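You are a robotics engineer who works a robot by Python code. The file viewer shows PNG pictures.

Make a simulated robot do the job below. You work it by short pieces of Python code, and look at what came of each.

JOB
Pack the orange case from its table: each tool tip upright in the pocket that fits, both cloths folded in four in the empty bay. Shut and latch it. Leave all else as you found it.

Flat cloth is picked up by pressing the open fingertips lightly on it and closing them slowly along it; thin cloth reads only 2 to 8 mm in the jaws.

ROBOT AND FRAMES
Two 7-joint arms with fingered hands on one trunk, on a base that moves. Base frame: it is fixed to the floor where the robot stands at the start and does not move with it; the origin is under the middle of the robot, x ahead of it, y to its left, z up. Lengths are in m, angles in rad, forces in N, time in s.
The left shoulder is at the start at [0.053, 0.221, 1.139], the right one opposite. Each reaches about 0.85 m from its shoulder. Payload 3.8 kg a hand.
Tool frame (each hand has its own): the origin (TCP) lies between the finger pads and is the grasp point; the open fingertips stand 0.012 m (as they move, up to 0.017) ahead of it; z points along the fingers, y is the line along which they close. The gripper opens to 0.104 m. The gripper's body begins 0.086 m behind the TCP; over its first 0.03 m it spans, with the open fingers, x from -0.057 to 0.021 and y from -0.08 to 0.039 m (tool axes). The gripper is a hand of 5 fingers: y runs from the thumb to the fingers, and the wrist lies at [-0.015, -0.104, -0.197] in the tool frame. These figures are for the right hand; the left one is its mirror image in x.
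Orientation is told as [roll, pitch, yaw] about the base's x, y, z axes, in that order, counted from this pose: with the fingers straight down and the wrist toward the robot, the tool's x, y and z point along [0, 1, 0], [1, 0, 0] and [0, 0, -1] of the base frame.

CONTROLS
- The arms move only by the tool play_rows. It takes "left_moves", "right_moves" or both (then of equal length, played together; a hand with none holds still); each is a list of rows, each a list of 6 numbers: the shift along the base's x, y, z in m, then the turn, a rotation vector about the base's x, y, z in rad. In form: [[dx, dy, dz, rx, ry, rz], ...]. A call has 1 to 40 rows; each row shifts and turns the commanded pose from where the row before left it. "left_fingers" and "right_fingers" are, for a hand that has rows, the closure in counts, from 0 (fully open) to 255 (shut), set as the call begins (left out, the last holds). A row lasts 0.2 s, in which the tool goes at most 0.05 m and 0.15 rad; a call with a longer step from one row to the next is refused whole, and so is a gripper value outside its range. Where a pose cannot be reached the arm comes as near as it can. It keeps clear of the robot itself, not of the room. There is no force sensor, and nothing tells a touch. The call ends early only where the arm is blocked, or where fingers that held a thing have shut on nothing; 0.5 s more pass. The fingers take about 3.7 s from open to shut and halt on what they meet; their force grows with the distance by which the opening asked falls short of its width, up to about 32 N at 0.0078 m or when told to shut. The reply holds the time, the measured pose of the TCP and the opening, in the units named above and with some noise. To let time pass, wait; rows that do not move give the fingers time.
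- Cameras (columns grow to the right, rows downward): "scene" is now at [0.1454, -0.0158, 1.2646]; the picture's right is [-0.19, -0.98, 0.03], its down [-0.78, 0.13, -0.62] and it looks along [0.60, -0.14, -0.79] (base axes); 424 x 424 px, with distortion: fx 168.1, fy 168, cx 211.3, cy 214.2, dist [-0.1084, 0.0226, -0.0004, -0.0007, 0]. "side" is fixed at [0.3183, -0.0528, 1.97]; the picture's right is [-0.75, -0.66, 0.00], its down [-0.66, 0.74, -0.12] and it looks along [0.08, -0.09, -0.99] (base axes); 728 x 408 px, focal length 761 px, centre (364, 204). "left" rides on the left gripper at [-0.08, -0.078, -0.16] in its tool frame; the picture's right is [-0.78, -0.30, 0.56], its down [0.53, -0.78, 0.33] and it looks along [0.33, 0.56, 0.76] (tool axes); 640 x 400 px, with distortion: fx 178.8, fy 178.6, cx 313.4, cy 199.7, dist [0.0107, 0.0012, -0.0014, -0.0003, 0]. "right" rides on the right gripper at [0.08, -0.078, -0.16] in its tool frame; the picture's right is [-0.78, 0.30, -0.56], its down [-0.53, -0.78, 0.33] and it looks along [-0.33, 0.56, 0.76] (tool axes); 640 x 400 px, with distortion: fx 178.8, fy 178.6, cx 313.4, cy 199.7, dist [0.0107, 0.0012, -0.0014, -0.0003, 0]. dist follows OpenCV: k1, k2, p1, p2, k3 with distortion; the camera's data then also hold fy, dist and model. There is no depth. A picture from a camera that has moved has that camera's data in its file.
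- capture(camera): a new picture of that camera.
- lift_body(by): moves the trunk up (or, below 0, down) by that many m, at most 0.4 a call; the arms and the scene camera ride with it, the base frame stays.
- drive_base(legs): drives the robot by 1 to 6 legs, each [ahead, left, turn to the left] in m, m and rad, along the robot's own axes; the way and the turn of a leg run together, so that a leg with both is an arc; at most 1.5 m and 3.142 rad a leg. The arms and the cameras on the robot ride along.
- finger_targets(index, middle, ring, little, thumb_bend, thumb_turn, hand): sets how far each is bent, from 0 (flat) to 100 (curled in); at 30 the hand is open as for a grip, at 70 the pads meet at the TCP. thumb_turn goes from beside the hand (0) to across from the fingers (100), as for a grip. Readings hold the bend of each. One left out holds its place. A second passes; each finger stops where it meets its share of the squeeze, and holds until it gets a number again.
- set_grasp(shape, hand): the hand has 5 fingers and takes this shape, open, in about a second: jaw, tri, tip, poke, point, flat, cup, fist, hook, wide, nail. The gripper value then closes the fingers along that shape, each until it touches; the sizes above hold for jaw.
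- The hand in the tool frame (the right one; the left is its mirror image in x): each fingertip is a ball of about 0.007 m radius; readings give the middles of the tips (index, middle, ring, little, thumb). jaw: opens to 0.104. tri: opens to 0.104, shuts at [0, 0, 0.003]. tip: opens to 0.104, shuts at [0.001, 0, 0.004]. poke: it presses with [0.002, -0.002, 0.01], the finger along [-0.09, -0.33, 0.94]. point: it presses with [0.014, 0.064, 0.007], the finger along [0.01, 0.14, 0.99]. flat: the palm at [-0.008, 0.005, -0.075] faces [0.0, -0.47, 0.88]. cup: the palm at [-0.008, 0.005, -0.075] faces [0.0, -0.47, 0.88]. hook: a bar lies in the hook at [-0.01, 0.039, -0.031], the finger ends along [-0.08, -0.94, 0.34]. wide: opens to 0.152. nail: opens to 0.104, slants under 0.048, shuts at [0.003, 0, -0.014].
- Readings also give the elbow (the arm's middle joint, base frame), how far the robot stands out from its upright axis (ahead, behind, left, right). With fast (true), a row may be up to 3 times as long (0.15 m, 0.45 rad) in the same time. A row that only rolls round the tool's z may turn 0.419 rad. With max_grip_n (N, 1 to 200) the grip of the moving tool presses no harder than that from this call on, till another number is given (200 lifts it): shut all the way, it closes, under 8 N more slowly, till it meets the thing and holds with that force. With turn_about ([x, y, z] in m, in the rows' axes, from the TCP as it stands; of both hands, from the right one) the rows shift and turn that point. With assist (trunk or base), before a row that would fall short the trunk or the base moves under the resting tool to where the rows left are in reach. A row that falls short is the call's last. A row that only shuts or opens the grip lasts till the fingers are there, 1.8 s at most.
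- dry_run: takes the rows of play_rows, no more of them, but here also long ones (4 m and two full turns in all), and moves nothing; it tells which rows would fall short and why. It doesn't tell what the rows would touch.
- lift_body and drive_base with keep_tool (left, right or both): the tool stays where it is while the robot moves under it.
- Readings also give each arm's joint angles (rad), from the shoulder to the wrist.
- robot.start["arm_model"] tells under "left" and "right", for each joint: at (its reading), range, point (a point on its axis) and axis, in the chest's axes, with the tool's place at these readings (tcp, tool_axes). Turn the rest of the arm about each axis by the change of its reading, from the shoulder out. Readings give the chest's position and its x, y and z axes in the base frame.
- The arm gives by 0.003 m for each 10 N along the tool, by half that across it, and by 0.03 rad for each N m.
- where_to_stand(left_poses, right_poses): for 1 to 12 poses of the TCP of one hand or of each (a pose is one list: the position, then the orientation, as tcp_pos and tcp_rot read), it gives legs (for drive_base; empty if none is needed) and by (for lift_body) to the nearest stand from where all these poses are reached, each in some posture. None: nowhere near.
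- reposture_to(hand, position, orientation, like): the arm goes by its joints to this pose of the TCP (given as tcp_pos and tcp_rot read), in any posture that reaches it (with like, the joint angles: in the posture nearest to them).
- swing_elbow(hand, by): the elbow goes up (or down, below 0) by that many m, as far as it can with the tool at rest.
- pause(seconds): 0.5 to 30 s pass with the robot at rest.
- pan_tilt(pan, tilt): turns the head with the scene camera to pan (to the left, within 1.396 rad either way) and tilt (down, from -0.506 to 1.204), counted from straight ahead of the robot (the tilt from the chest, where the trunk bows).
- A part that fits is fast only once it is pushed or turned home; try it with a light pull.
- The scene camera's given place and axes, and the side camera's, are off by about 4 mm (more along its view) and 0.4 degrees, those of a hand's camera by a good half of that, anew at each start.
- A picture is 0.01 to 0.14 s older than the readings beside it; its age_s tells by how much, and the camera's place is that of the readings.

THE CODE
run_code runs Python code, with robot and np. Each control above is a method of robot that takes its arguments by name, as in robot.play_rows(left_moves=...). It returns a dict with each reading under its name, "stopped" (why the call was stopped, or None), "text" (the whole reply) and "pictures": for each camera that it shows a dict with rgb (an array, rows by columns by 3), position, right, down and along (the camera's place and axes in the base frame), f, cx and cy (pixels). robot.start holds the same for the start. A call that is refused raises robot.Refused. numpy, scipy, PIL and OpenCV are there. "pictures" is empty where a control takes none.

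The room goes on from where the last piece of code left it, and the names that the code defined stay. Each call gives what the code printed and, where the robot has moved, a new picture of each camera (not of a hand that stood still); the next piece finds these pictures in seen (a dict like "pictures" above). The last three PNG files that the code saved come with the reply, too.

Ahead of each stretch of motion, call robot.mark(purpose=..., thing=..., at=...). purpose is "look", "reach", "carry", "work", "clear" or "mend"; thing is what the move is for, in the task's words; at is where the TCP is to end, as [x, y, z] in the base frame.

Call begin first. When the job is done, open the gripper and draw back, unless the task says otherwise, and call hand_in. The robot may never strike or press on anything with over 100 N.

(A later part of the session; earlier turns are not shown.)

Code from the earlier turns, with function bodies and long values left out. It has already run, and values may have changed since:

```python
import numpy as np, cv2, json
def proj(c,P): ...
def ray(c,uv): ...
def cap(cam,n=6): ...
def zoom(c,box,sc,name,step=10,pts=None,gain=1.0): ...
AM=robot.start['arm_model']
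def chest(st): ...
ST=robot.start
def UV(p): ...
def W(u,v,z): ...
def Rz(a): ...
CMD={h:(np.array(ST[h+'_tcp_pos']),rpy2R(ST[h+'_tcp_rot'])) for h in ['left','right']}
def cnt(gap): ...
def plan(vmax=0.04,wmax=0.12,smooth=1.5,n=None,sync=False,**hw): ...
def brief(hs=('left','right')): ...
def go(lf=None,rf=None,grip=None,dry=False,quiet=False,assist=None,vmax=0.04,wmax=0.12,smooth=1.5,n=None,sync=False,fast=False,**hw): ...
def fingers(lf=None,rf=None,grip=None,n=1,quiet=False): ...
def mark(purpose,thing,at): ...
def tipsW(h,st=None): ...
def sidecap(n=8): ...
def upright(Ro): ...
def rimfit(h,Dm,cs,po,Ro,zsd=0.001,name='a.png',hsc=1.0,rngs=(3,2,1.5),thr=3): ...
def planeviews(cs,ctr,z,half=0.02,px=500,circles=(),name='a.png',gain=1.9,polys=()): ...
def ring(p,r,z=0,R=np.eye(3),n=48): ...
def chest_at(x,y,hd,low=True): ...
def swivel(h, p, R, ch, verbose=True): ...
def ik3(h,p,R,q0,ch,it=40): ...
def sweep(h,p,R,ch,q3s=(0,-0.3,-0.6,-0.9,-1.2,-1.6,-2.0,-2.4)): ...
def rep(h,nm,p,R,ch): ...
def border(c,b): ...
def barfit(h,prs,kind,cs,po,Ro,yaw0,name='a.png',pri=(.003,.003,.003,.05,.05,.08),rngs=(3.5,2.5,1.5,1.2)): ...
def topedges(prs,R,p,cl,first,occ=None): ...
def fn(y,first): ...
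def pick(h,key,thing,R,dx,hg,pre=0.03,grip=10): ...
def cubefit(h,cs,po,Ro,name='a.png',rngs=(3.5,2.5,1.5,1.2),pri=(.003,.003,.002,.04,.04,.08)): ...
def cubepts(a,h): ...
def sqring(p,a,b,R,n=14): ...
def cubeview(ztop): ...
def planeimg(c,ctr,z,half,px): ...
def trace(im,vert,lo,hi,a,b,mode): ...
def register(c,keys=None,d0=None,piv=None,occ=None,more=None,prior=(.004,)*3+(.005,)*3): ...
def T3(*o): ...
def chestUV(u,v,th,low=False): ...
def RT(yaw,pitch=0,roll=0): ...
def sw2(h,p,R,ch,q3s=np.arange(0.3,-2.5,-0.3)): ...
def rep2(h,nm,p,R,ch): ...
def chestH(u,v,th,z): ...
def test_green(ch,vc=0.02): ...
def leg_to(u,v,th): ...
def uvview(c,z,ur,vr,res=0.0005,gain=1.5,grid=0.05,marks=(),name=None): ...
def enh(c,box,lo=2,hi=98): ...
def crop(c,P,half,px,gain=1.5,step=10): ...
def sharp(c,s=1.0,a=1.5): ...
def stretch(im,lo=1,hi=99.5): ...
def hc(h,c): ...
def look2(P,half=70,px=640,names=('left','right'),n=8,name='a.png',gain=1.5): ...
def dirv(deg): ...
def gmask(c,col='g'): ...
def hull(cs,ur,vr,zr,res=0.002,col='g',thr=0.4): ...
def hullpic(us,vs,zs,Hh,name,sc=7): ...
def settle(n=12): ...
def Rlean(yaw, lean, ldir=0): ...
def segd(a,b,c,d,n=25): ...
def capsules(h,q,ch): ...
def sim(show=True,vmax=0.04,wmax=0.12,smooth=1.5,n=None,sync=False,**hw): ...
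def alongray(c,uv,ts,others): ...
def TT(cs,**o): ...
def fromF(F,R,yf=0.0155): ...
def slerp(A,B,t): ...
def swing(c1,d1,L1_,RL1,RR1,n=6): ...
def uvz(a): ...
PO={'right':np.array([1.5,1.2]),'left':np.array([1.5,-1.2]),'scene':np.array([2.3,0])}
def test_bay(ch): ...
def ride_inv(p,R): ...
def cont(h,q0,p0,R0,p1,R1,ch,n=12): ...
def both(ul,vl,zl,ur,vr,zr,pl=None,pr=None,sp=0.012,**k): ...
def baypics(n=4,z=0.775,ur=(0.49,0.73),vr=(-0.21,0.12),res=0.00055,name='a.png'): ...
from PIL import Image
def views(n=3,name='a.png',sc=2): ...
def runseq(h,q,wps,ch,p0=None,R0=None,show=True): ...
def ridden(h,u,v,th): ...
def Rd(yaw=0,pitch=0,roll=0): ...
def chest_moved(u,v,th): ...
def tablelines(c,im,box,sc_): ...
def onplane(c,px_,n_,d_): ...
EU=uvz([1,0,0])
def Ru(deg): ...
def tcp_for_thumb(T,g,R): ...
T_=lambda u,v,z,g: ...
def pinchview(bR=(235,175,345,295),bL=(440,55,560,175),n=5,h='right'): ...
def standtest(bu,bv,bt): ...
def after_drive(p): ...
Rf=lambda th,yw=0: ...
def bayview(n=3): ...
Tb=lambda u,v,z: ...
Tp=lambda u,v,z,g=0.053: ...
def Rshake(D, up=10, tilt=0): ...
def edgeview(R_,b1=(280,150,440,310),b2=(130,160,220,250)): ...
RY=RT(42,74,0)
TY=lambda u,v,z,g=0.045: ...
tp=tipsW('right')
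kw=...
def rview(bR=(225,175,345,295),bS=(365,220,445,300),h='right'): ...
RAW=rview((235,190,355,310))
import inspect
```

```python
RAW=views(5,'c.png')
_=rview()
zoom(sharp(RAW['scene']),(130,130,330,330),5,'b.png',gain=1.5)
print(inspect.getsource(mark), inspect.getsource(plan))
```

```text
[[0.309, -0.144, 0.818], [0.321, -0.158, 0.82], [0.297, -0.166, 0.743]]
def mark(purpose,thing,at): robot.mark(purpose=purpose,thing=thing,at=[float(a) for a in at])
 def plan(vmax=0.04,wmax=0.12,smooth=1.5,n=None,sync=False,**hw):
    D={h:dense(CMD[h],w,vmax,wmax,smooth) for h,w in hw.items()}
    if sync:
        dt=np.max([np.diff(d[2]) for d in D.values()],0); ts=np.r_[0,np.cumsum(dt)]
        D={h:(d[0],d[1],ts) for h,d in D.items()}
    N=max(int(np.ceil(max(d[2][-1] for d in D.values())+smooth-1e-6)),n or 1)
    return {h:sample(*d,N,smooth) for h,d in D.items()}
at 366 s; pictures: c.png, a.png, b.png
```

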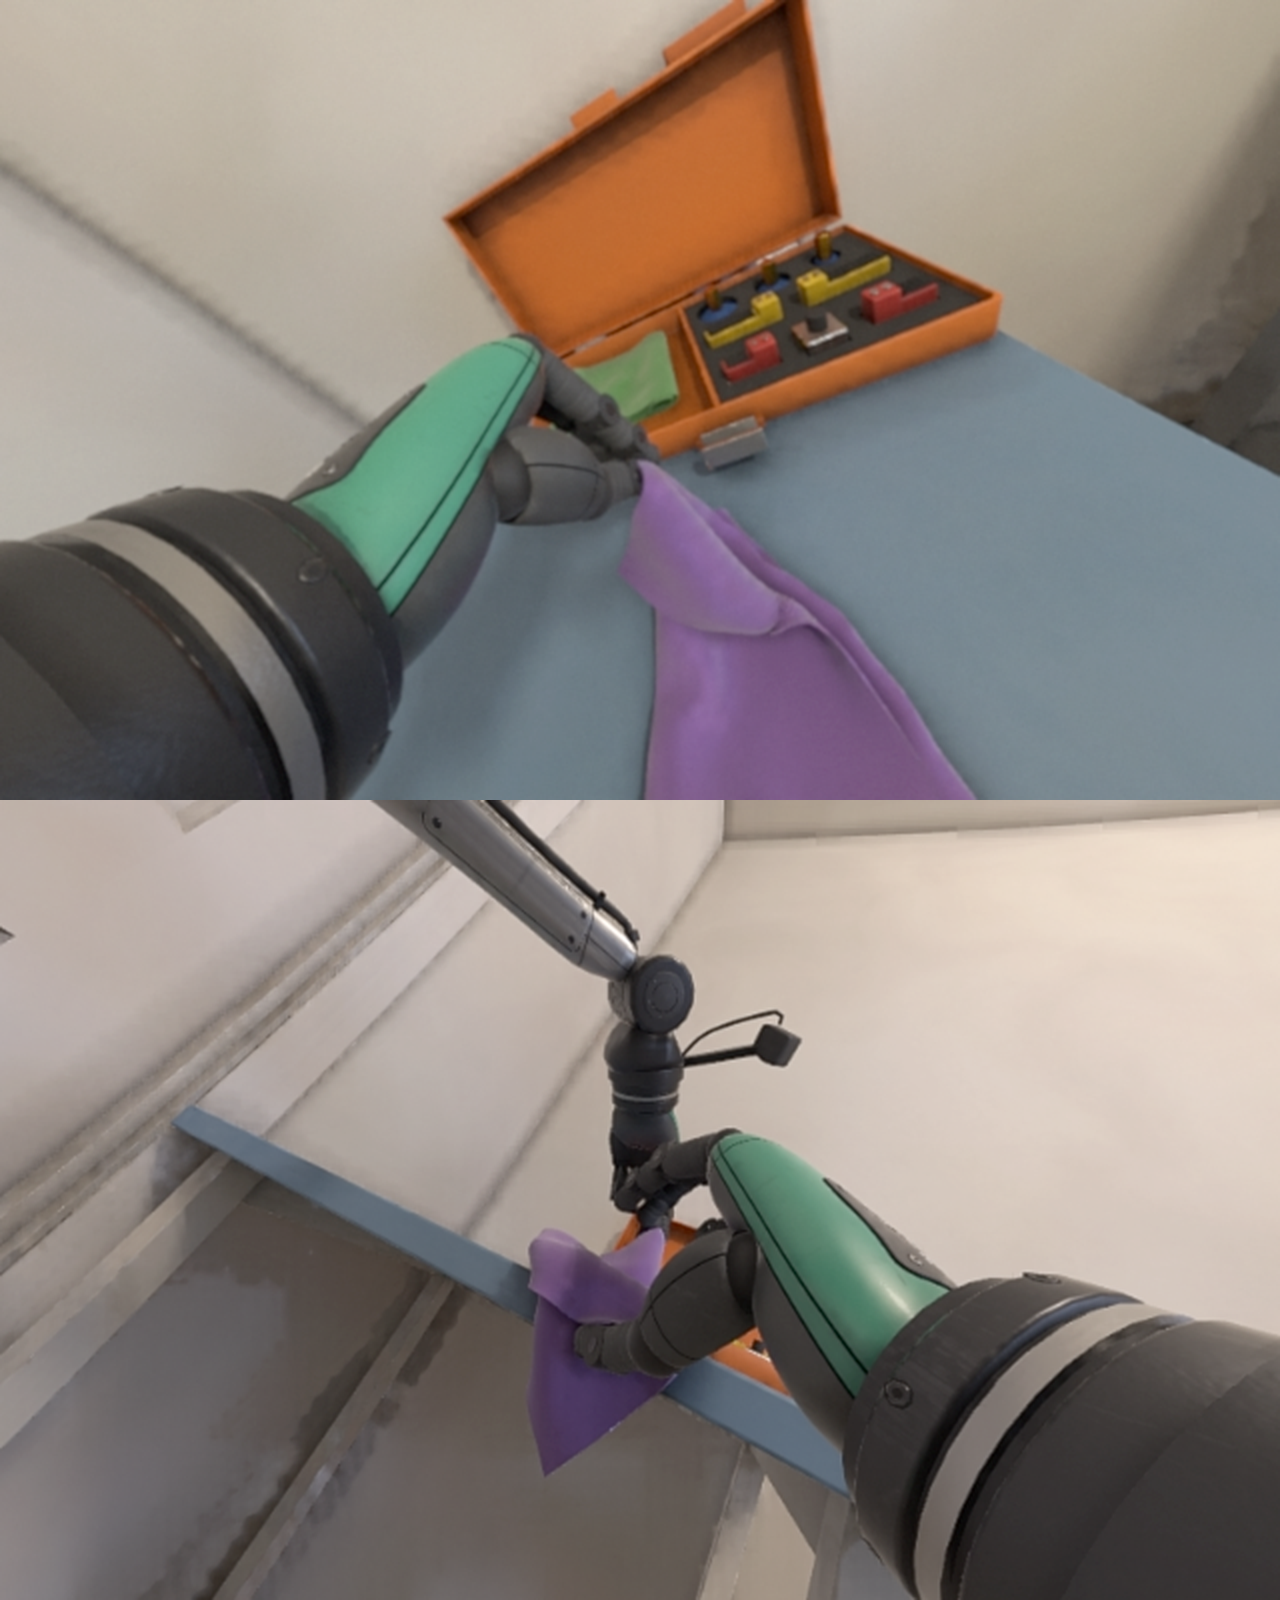

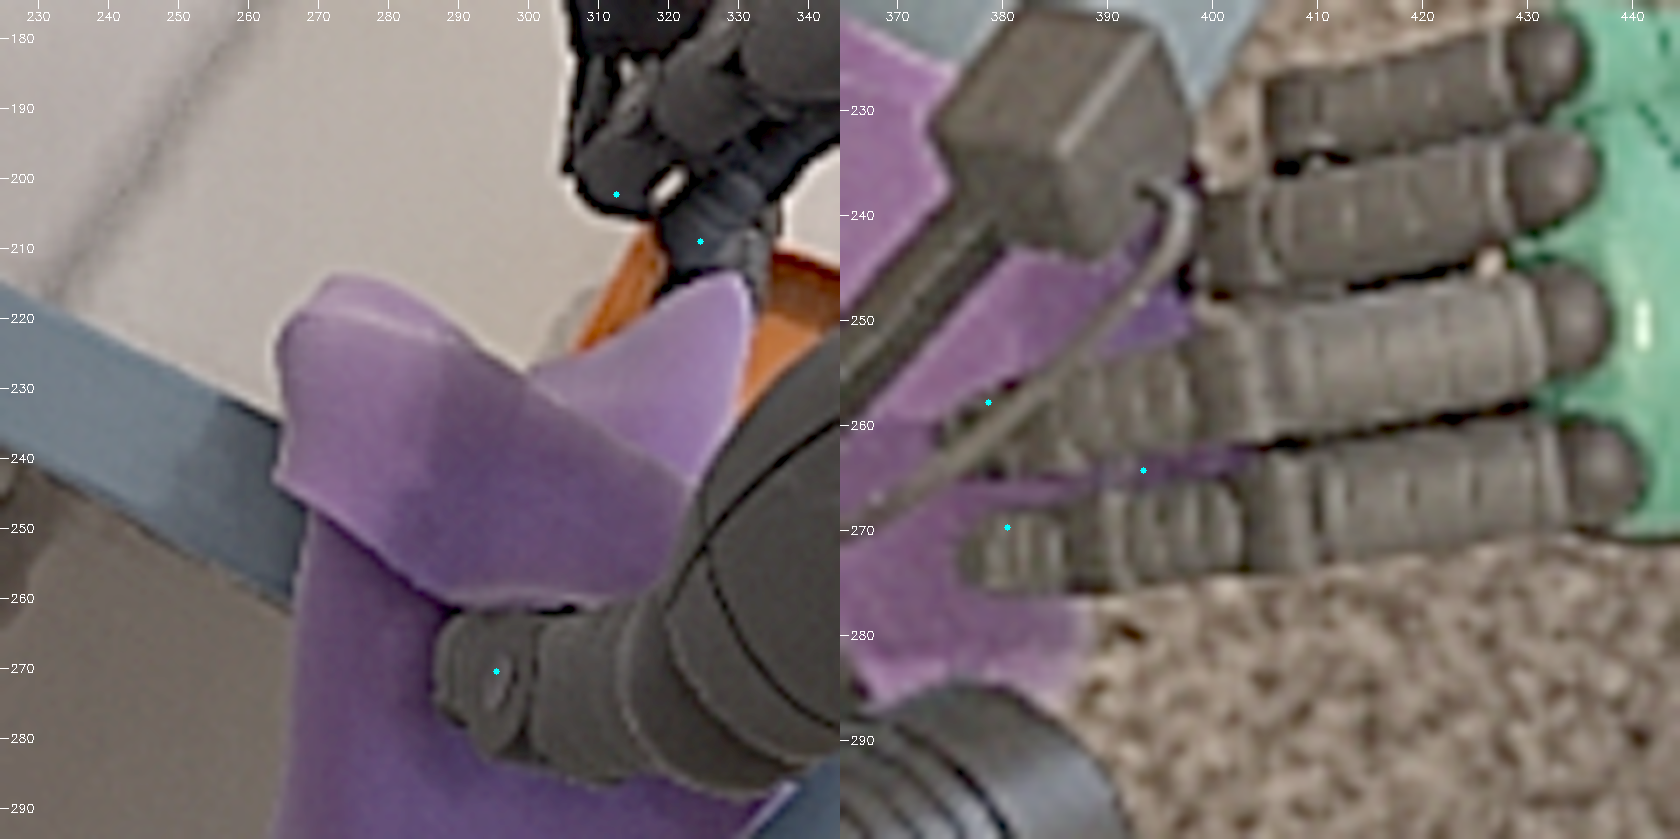

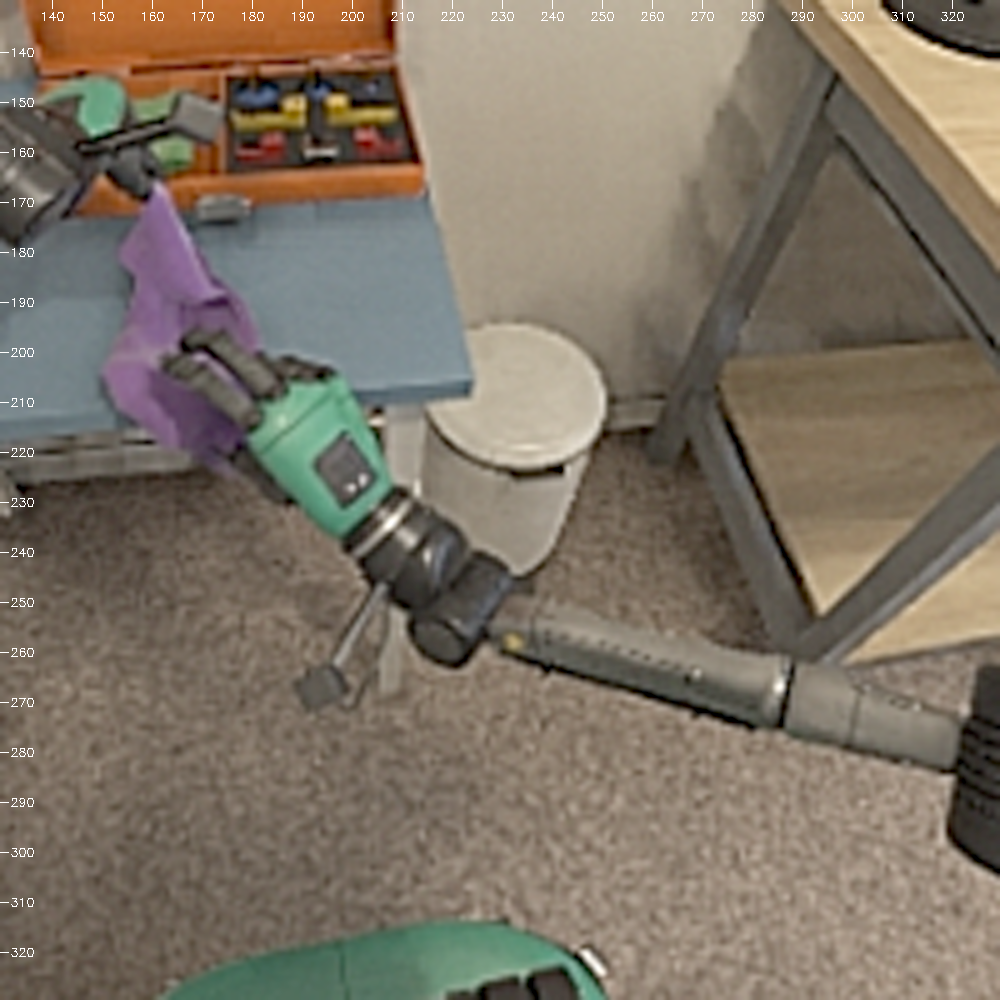

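```python
RAW['scene']=cap('scene',9); tp=tipsW('right')
zoom(sharp(RAW['scene']),(140,185,205,245),16,'b.png',gain=1.9,step=5,pts=proj(RAW['scene'],tp[[0,1,4]]))
zoom(sharp(RAW['side']),(330,200,460,320),8,'a.png',gain=1.7,pts=proj(RAW['side'],tp[[0,1,4]]))
print(RAW['right']['position'], UV(np.array(RAW['right']['position'])))
print(RY.round(2), [ (UV(RY[:,i]).round(2),RY[2,i].round(2)) for i in range(3)])
print(ST['right_fingertips'],ST['right_bend'])
```

```text
[ 0.1514 -0.196   0.7524] [ 0.1189 -0.2173]
[[-0.78  0.17  0.6 ]
 [ 0.63  0.21  0.75]
 [ 0.    0.96 -0.28]] [(array([-0.67,  0.74]), np.float64(0.0)), (array([0.2 , 0.18]), np.float64(0.96)), (array([0.71, 0.64]), np.float64(-0.28))]
[[0.0084, 0.0387, 0.0047], [-0.0097, 0.0401, 0.0042], [-0.0252, -0.0071, -0.055], [-0.0359, -0.0084, -0.0618], [0.0006, -0.0401, 0.0028]] [45.0, 45.0, 95.0, 96.0, 45.0, 100.0]
at 366 s; pictures: b.png, a.png
```

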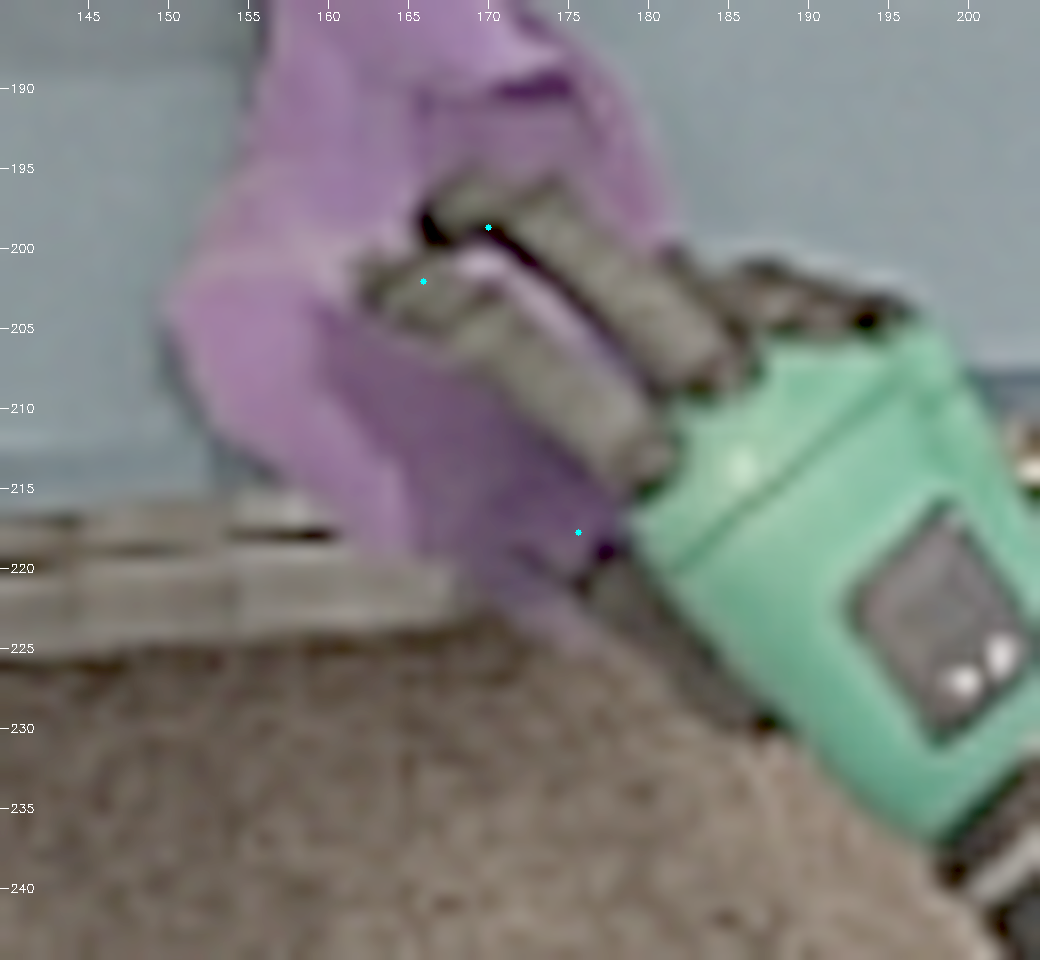

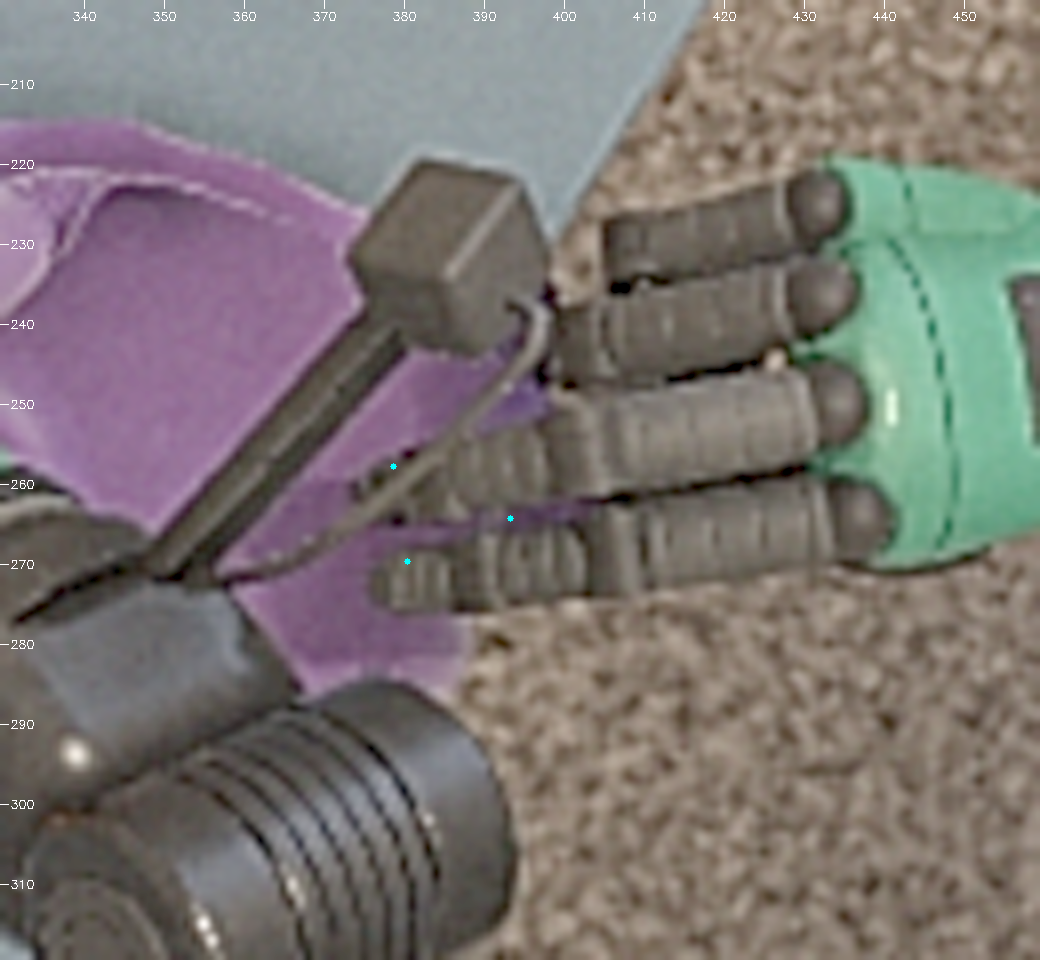

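```python
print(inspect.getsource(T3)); print(PO)
def uz(p): p=np.array(p); return np.r_[UV(p),p[2]].round(3)
print(uz(TT(RAW,right=(264,243),side=(386,286))))
print(uz(TT(RAW,right=(264,243),scene=(163,219))))
c=RAW['right']; o=np.array(c['position'])
for px in [(287,260),(300,261),(315,260),(322,243),(345,258),(301,229),(283,224)]:
    d=ray(c,px); d=d[1] if isinstance(d,tuple) else d
    d=d/np.linalg.norm(d)
    print(px)
    for s in (0.17,0.19,0.21,0.23,0.25):
        p=o+s*d; print('   ',s,uz(p),'scene',(proj(RAW['scene'],p[None])[0]-PO.get('scene',0)).round(1),'side',(proj(RAW['side'],p[None])[0]-PO.get('side',0)).round(1))
print('X',proj(RAW['side'],W(0.286,-0.181,0.686)[None]),proj(RAW['scene'],W(0.286,-0.181,0.686)[None]),proj(RAW['right'],W(0.286,-0.181,0.686)[None]))
```

```text
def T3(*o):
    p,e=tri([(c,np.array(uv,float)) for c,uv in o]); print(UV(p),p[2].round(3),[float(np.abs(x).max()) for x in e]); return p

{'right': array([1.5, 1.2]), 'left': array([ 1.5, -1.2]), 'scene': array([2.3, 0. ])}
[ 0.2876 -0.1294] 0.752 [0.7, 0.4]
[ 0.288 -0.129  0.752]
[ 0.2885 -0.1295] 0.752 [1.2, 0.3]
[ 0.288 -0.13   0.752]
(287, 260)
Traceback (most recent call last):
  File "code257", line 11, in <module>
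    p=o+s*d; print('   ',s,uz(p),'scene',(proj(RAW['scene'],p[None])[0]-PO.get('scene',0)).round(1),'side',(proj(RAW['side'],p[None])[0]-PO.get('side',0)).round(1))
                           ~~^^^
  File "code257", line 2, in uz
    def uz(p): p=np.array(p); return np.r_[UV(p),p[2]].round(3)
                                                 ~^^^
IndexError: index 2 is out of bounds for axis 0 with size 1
at 366 s; pictures: none, as the robot has not moved
```

```python
for px in [(287,260),(300,261),(315,260),(322,243),(345,258),(301,229),(283,224)]:
    d=np.array(ray(c,np.array(px)+PO['right'])).reshape(-1,3)[-1]
    d=d/np.linalg.norm(d)
    print(px)
    for s in (0.17,0.19,0.21,0.23,0.25):
        p=o+s*d; print('   ',s,uz(p),'scene',(proj(RAW['scene'],p[None])[0]-PO.get('scene',0)).round(1),'side',(proj(RAW['side'],p[None])[0]-PO.get('side',0)).round(1))
print('X',proj(RAW['side'],W(0.286,-0.181,0.686)[None]),proj(RAW['scene'],W(0.286,-0.181,0.686)[None]),proj(RAW['right'],W(0.286,-0.181,0.686)[None]))
```

```text
(287, 260)
    0.17 [ 0.279 -0.161  0.748] scene [172. 221.] side [401.  272.4]
    0.19 [ 0.298 -0.155  0.747] scene [170.1 217. ] side [388.9 269.5]
    0.21 [ 0.317 -0.148  0.747] scene [168.2 213.1] side [376.7 266.5]
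    0.23 [ 0.336 -0.142  0.746] scene [166.5 209.4] side [364.6 263.6]
    0.25 [ 0.355 -0.135  0.746] scene [164.8 205.8] side [352.5 260.7]
(300, 261)
    0.17 [ 0.283 -0.172  0.752] scene [174.7 219.3] side [402.9 265.8]
    0.19 [ 0.302 -0.166  0.752] scene [173.1 215.1] side [390.9 262.1]
    0.21 [ 0.321 -0.161  0.752] scene [171.5 211. ] side [378.9 258.3]
    0.23 [ 0.34  -0.156  0.752] scene [170.  207.1] side [367.  254.6]
    0.25 [ 0.36  -0.15   0.752] scene [168.6 203.4] side [355.1 250.9]
(315, 260)
    0.17 [ 0.285 -0.183  0.759] scene [177.7 217.3] side [405.5 258.7]
    0.19 [ 0.305 -0.179  0.76 ] scene [176.4 212.9] side [393.8 254.1]
    0.21 [ 0.324 -0.175  0.76 ] scene [175.1 208.6] side [382.1 249.5]
    0.23 [ 0.344 -0.171  0.761] scene [173.8 204.5] side [370.4 244.9]
    0.25 [ 0.364 -0.167  0.762] scene [172.6 200.5] side [358.7 240.4]
(322, 243)
    0.17 [ 0.284 -0.183  0.775] scene [177.1 214.9] side [406.8 258.9]
    0.19 [ 0.303 -0.179  0.778] scene [175.6 210.1] side [395.  254.2]
    0.21 [ 0.323 -0.175  0.78 ] scene [174.3 205.5] side [383.2 249.6]
    0.23 [ 0.342 -0.171  0.783] scene [172.9 201. ] side [371.4 244.9]
    0.25 [ 0.361 -0.167  0.786] scene [171.6 196.6] side [359.5 240.3]
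(345, 258)
    0.17 [ 0.287 -0.206  0.772] scene [184. 214.] side [412.8 245.1]
    0.19 [ 0.307 -0.205  0.774] scene [183.3 209.1] side [401.8 238.9]
    0.21 [ 0.327 -0.204  0.776] scene [182.5 204.5] side [390.8 232.6]
    0.23 [ 0.347 -0.203  0.779] scene [181.9 200. ] side [379.8 226.4]
    0.25 [ 0.367 -0.201  0.781] scene [181.2 195.6] side [368.7 220.1]
(301, 229)
    0.17 [ 0.277 -0.161  0.778] scene [170.5 216.6] side [402.8 273. ]
    0.19 [ 0.296 -0.154  0.781] scene [168.4 211.9] side [390.6 270.1]
    0.21 [ 0.314 -0.147  0.784] scene [166.3 207.4] side [378.2 267.1]
    0.23 [ 0.333 -0.141  0.787] scene [164.3 203. ] side [365.8 264.1]
    0.25 [ 0.352 -0.134  0.79 ] scene [162.4 198.7] side [353.4 261.1]
(283, 224)
    0.17 [ 0.271 -0.145  0.774] scene [165.9 219.1] side [400.5 283.8]
    0.19 [ 0.289 -0.136  0.777] scene [163.3 214.7] side [388.  282.1]
    0.21 [ 0.307 -0.128  0.779] scene [160.8 210.4] side [375.4 280.4]
    0.23 [ 0.325 -0.119  0.782] scene [158.4 206.2] side [362.8 278.8]
    0.25 [ 0.343 -0.111  0.784] scene [156.  202.1] side [350.1 277.1]
X [[402.3176 261.5319]] [[181.6584 228.1927]] [[273.5615 350.164 ]]
at 366 s; pictures: none, as the robot has not moved
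```

```python
tgt=W(0.299,-0.169,0.768)
mark('reach','purple cloth corner',tgt)
go(right=[(tgt,RY,0.002)],rf=255,grip=7,n=10)
if ST['right_finger_gap']>0.003: fingers(rf=255,grip=7)
print(ST['right_finger_gap'],ST['right_bend'])
RAW=rview(bR=(235,175,355,295))
zoom(sharp(RAW['scene']),(140,175,215,245),14,'b.png',gain=1.9,step=5,pts=proj(RAW['scene'],tipsW('right')[[0,1,4]]))
```

```text
right tcp [ 0.3205 -0.1203  0.7694] uv [ 0.2977 -0.169 ] rpy [  0.5 -73.9  50.3] err mm [-1.3 -0.2  1.4] gap 0.0 elb [ 0.0491 -0.554   0.8741] v=-0.555 q [0.567, 0.527, -1.187, 1.44, -2.236, -0.796, 2.854]
t 371.2 chest [-0.1666, -0.2457, 1.123] base [-0.1833, -0.2517, 0.205] stopped: None
0.0 [70.0, 71.0, 100.0, 100.0, 70.0, 100.0]
[[0.295, -0.159, 0.769], [0.305, -0.17, 0.77], [0.299, -0.169, 0.758]]
at 371 s; pictures: scene, right, side, a.png, b.png
```

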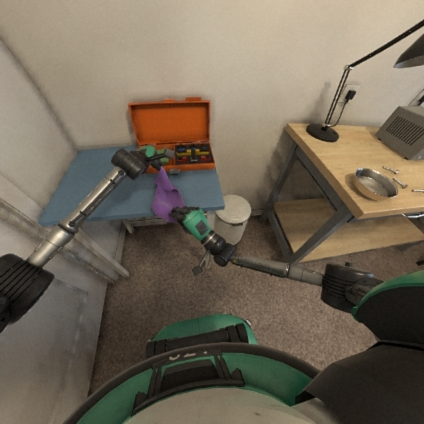

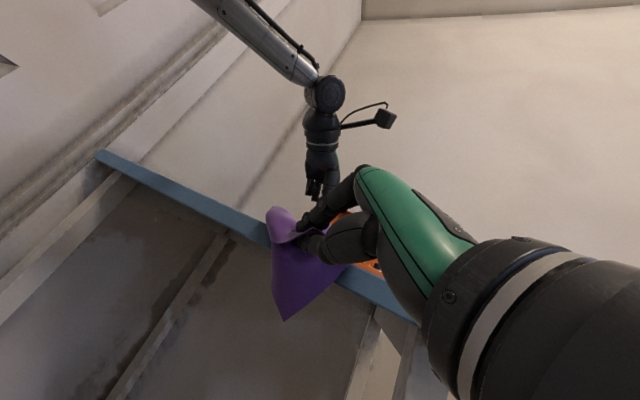

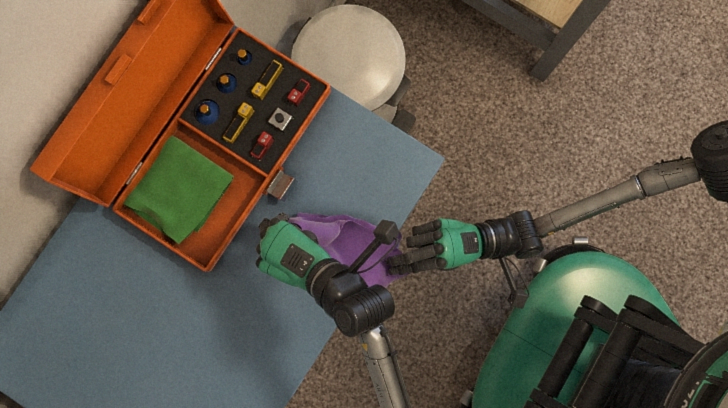

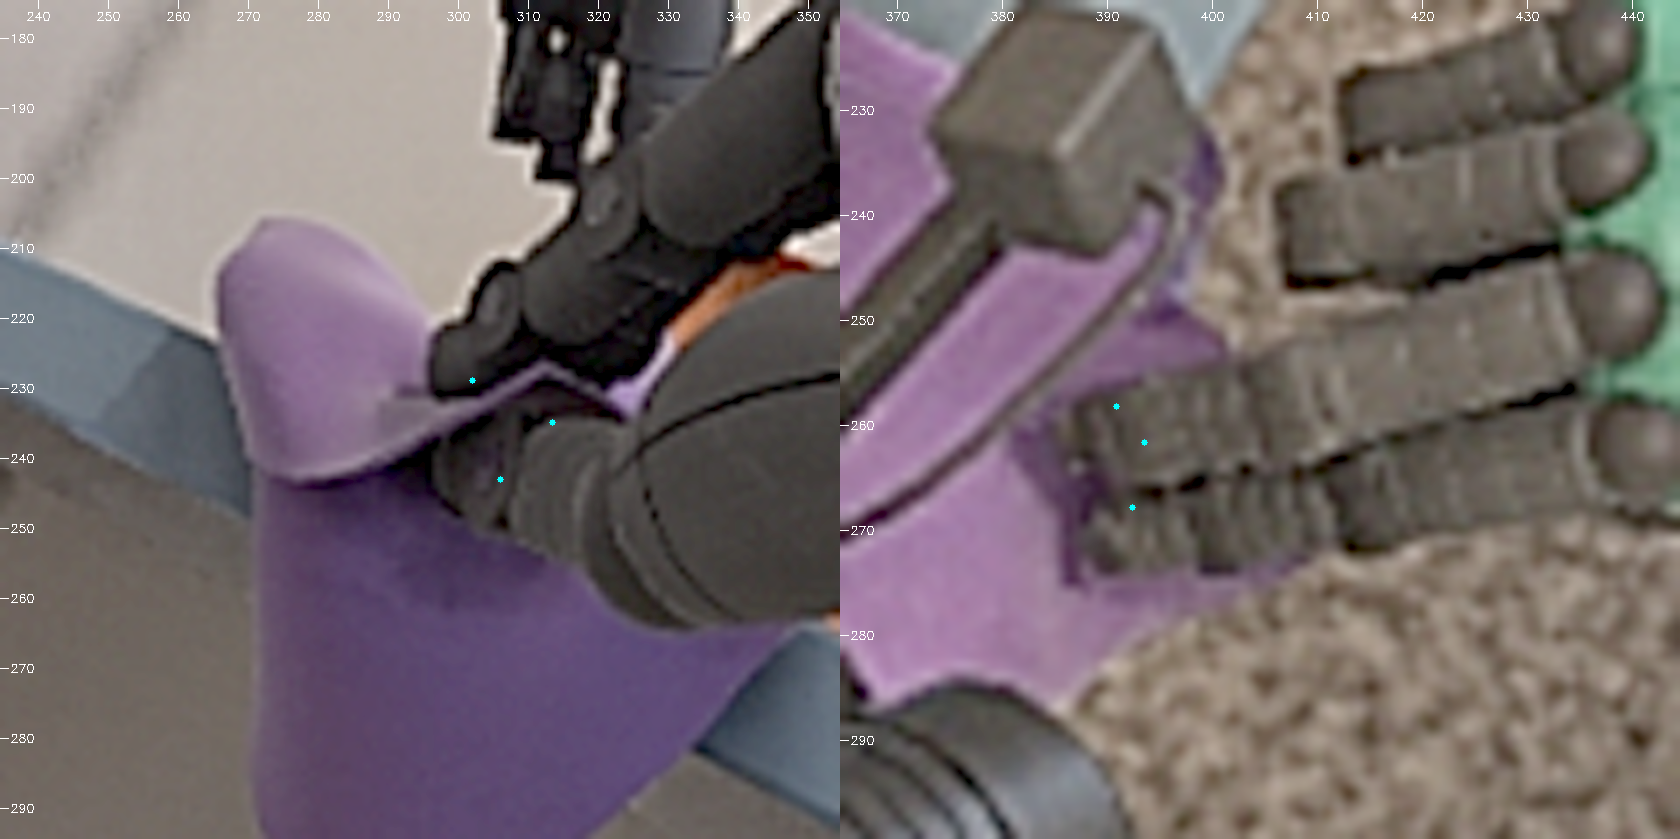

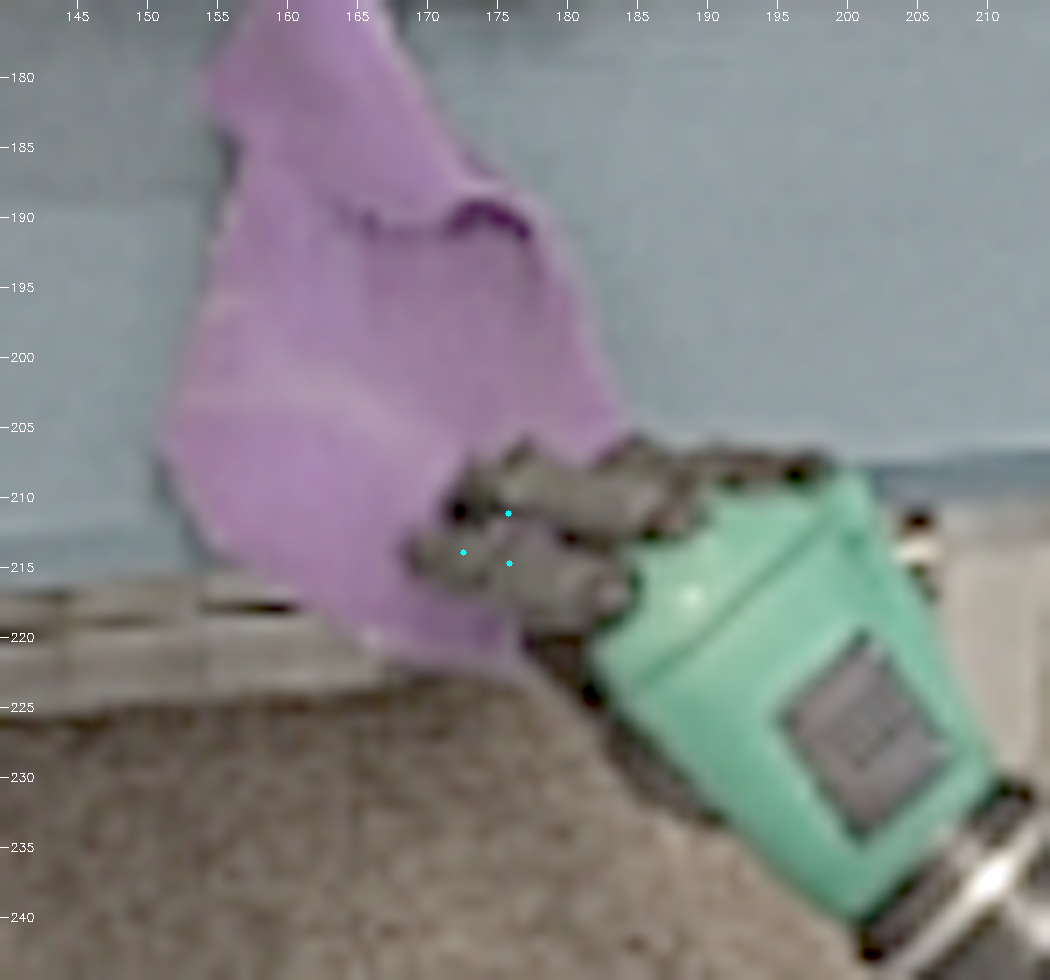

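```python
print(AM['left']['range'],AM['right']['range'])
ch=chest(ST)
RXf=lambda up,yaw=0: Rz(np.radians(yaw))@Ru(-90-up)@RT(0,0,0)
qL=np.array(ST['left_joint angles']); qR=np.array(ST['right_joint angles'])
for up,yaw in[(15,0),(15,15),(0,15),(25,10)]:
    print(up,yaw)
    R=RXf(up,yaw); z_=R[:,2]; X=W(0.288,-0.175,0.712)
    out=runseq('left',qL,[('back',W(0.40,-0.07,0.87),RT(6,20,-25)),('mid',W(0.29,-0.03,0.80),slerp(RT(6,20,-12),R,0.6)),('pre',X-0.09*z_,R),('X',X,R),('lift',W(0.27,-0.14,0.80),slerp(R,RT(4,18,-18),0.4)),('hang',W(0.255,-0.139,0.96),RT(4,18,-18))],ch,*CMD['left'])
print('right')
out=runseq('right',qR,[('up',W(0.305,-0.18,0.825),RT(38,68,0)),('mid',W(0.28,-0.27,0.90),slerp(RY,RT(0,18,20),0.5)),('hang',W(0.268,-0.335,0.975),RT(0,18,20))],ch,*CMD['right'])
```

```text
[[-1.15192, 2.96706], [-0.40143, 2.56563], [-2.56563, 2.56563], [0.03491, 2.51327], [-2.86234, 2.86234], [-2.00713, 2.00713], [-3.00197, 3.00197]] [[-1.15192, 2.96706], [-0.40143, 2.56563], [-2.56563, 2.56563], [0.03491, 2.51327], [-2.86234, 2.86234], [-2.00713, 2.00713], [-3.00197, 3.00197]]
15 0
   l back    err 0.000 0.00 q [ 0.77  0.74 -0.71  1.84  0.47 -0.81  1.  ] elb [-0.03  0.19] 0.94 wr [0.23 0.01] 1.0 wr_ch [ 0.46  0.21 -0.05] el_ch [ 0.22  0.4  -0.15]
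   l mid     err 0.000 0.00 q [ 0.19  0.88 -0.38  1.72  2.22 -0.43 -0.23] elb [-0.15  0.23] 0.92 wr [0.16 0.15] 0.85 wr_ch [ 0.42  0.35 -0.21] el_ch [ 0.1   0.44 -0.18]
   l pre     err 0.000 0.00 q [ 0.56  0.22 -0.32  0.5   2.53 -1.31 -0.69] elb [-0.04  0.06] 0.86 wr [0.18 0.1 ] 0.62 wr_ch [ 0.48  0.3  -0.42] el_ch [ 0.22  0.27 -0.23]
   l X       err 0.000 0.00 q [ 0.41  0.15 -0.36  0.85  2.5  -1.05 -0.66] elb [-0.08  0.04] 0.84 wr [0.18 0.01] 0.65 wr_ch [ 0.47  0.21 -0.4 ] el_ch [ 0.18  0.25 -0.26]
   l lift    err 0.000 0.00 q [ 0.35  0.85 -0.72  1.85  2.09 -0.15 -0.09] elb [-0.12  0.22] 0.92 wr [0.14 0.04] 0.84 wr_ch [ 0.4   0.24 -0.22] el_ch [ 0.13  0.43 -0.19]
   l hang    err 0.066 0.31 q [ 1.9   1.05 -2.25  2.4   2.83  0.97 -0.83] elb [-0.02  0.26] 1.12 wr [ 0.07 -0.03] 0.98 wr_ch [ 0.3   0.18 -0.09] el_ch [0.2  0.46 0.04]
15 15
   l back    err 0.000 0.00 q [ 0.77  0.74 -0.71  1.84  0.47 -0.81  1.  ] elb [-0.03  0.19] 0.94 wr [0.23 0.01] 1.0 wr_ch [ 0.46  0.21 -0.05] el_ch [ 0.22  0.4  -0.15]
   l mid     err 0.000 0.00 q [ 0.4   1.13 -0.83  1.82  0.9   0.21  1.26] elb [-0.13  0.26] 0.98 wr [0.13 0.12] 0.84 wr_ch [ 0.39  0.32 -0.22] el_ch [ 0.11  0.48 -0.13]
   l pre     err 0.000 0.00 q [ 0.54  0.57 -1.22  0.99  0.68  1.03  1.84] elb [-0.08  0.15] 0.88 wr [0.12 0.06] 0.62 wr_ch [ 0.41  0.27 -0.43] el_ch [ 0.18  0.36 -0.22]
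   l X       err 0.000 0.00 q [ 0.56  0.46 -1.19  1.06  0.71  0.87  1.71] elb [-0.06  0.12] 0.87 wr [ 0.14 -0.02] 0.65 wr_ch [ 0.43  0.18 -0.41] el_ch [ 0.19  0.33 -0.23]
   l lift    err 0.000 0.00 q [ 0.15  0.73 -0.56  1.92  0.86 -0.07  0.97] elb [-0.16  0.19] 0.89 wr [0.12 0.02] 0.83 wr_ch [ 0.37  0.22 -0.23] el_ch [ 0.1   0.4  -0.22]
   l hang    err 0.000 0.00 q [ 0.61  0.47 -0.53  2.41  0.24 -1.55  0.92] elb [-0.04  0.13] 0.88 wr [ 0.09 -0.07] 1.1 wr_ch [0.3  0.13 0.03] el_ch [ 0.21  0.34 -0.2 ]
0 15
   l back    err 0.000 0.00 q [ 0.77  0.74 -0.71  1.84  0.47 -0.81  1.  ] elb [-0.03  0.19] 0.94 wr [0.23 0.01] 1.0 wr_ch [ 0.46  0.21 -0.05] el_ch [ 0.22  0.4  -0.15]
   l mid     err 0.000 0.00 q [ 0.25  1.08 -0.59  1.92  0.8  -0.06  1.22] elb [-0.15  0.26] 0.97 wr [0.13 0.11] 0.87 wr_ch [ 0.39  0.31 -0.19] el_ch [ 0.1   0.47 -0.14]
   l pre     err 0.000 0.00 q [ 0.48  0.82 -1.13  1.4   0.72  0.65  1.63] elb [-0.1  0.2] 0.91 wr [0.11 0.08] 0.7 wr_ch [ 0.4   0.28 -0.36] el_ch [ 0.15  0.42 -0.19]
   l X       err 0.000 0.00 q [ 0.5   0.6  -1.09  1.35  0.74  0.51  1.49] elb [-0.08  0.15] 0.88 wr [ 0.14 -0.01] 0.7 wr_ch [ 0.42  0.19 -0.36] el_ch [ 0.17  0.36 -0.22]
   l lift    err 0.000 0.00 q [ 0.1   0.64 -0.44  2.01  0.62 -0.33  1.05] elb [-0.17  0.17] 0.87 wr [0.12 0.01] 0.86 wr_ch [ 0.37  0.21 -0.2 ] el_ch [ 0.09  0.39 -0.24]
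   l hang    err 0.000 0.00 q [ 0.64  0.52 -0.57  2.41  0.26 -1.54  0.97] elb [-0.04  0.14] 0.89 wr [ 0.09 -0.07] 1.1 wr_ch [0.3  0.13 0.03] el_ch [ 0.22  0.35 -0.19]
25 10
   l back    err 0.000 0.00 q [ 0.77  0.74 -0.71  1.84  0.47 -0.81  1.  ] elb [-0.03  0.19] 0.94 wr [0.23 0.01] 1.0 wr_ch [ 0.46  0.21 -0.05] el_ch [ 0.22  0.4  -0.15]
   l mid     err 0.000 0.00 q [ 0.79  1.17 -1.32  1.73  0.96  0.44  1.39] elb [-0.1   0.27] 1.01 wr [0.14 0.13] 0.82 wr_ch [ 0.4   0.34 -0.23] el_ch [ 0.14  0.48 -0.09]
   l pre     err 0.002 0.00 q [ 0.7   0.18 -1.5   0.23  0.81  1.47  2.16] elb [-0.03  0.04] 0.86 wr [0.14 0.06] 0.58 wr_ch [ 0.44  0.26 -0.47] el_ch [ 0.23  0.24 -0.22]
   l X       err 0.000 0.00 q [ 0.71  0.32 -1.47  0.74  0.85  1.19  1.91] elb [-0.03  0.08] 0.87 wr [ 0.16 -0.02] 0.62 wr_ch [ 0.45  0.18 -0.44] el_ch [ 0.23  0.28 -0.21]
   l lift    err 0.000 0.00 q [ 0.56  0.96 -1.09  1.83  1.24  0.28  0.92] elb [-0.1   0.23] 0.95 wr [0.13 0.03] 0.81 wr_ch [ 0.39  0.23 -0.24] el_ch [ 0.15  0.44 -0.15]
   l hang    err 0.069 0.31 q [ 2.08  1.04 -2.43  2.39  2.79  0.89 -0.71] elb [-0.02  0.25] 1.15 wr [ 0.08 -0.01] 0.98 wr_ch [ 0.31  0.19 -0.09] el_ch [0.19 0.46 0.06]
right
   r up      err 0.000 0.00 q [ 0.45  0.6  -0.97  1.75 -1.99 -0.49  2.54] elb [-0.06 -0.58] 0.88 wr [ 0.14 -0.33] 0.8 wr_ch [ 0.39 -0.13 -0.26] el_ch [ 0.17 -0.37 -0.22]
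   r mid     err 0.000 0.00 q [ 0.4   0.99 -0.77  2.3  -0.5  -0.57  1.58] elb [-0.08 -0.67] 0.95 wr [ 0.1  -0.39] 0.95 wr_ch [ 0.32 -0.19 -0.12] el_ch [ 0.13 -0.45 -0.15]
   r hang    err 0.000 0.00 q [ 0.9   1.19 -0.7   2.45  0.67 -1.13  1.3 ] elb [-0.04 -0.7 ] 1.04 wr [ 0.11 -0.42] 1.11 wr_ch [ 0.3  -0.21  0.05] el_ch [ 0.15 -0.49 -0.06]
at 371 s; pictures: none, as the robot has not moved
```

```python
tgt=W(0.303,-0.165,0.820)
mark('carry','purple cloth corner',tgt)
go(right=[(tgt,RT(40,70,0),0.018)],grip=7)
RAW=views(5,'c.png')
zoom(sharp(RAW['scene']),(135,160,215,245),12,'b.png',gain=1.9,step=5)
zoom(sharp(RAW['right']),(235,190,385,400),5,'a.png',gain=1.9,step=10)
```

```text
right tcp [ 0.3237 -0.1162  0.8214] uv [ 0.3015 -0.1654] rpy [  0.1 -70.2  48.7] err mm [-1.4 -0.6  1.4] gap 0.0 elb [ 0.0341 -0.57    0.874 ] v=-0.568 q [0.485, 0.571, -1.021, 1.693, -2.084, -0.546, 2.635]
t 372.6 chest [-0.1667, -0.2458, 1.1233] base [-0.1833, -0.2517, 0.205] stopped: None
at 373 s; pictures: scene, right, side, c.png, b.png, a.png
```

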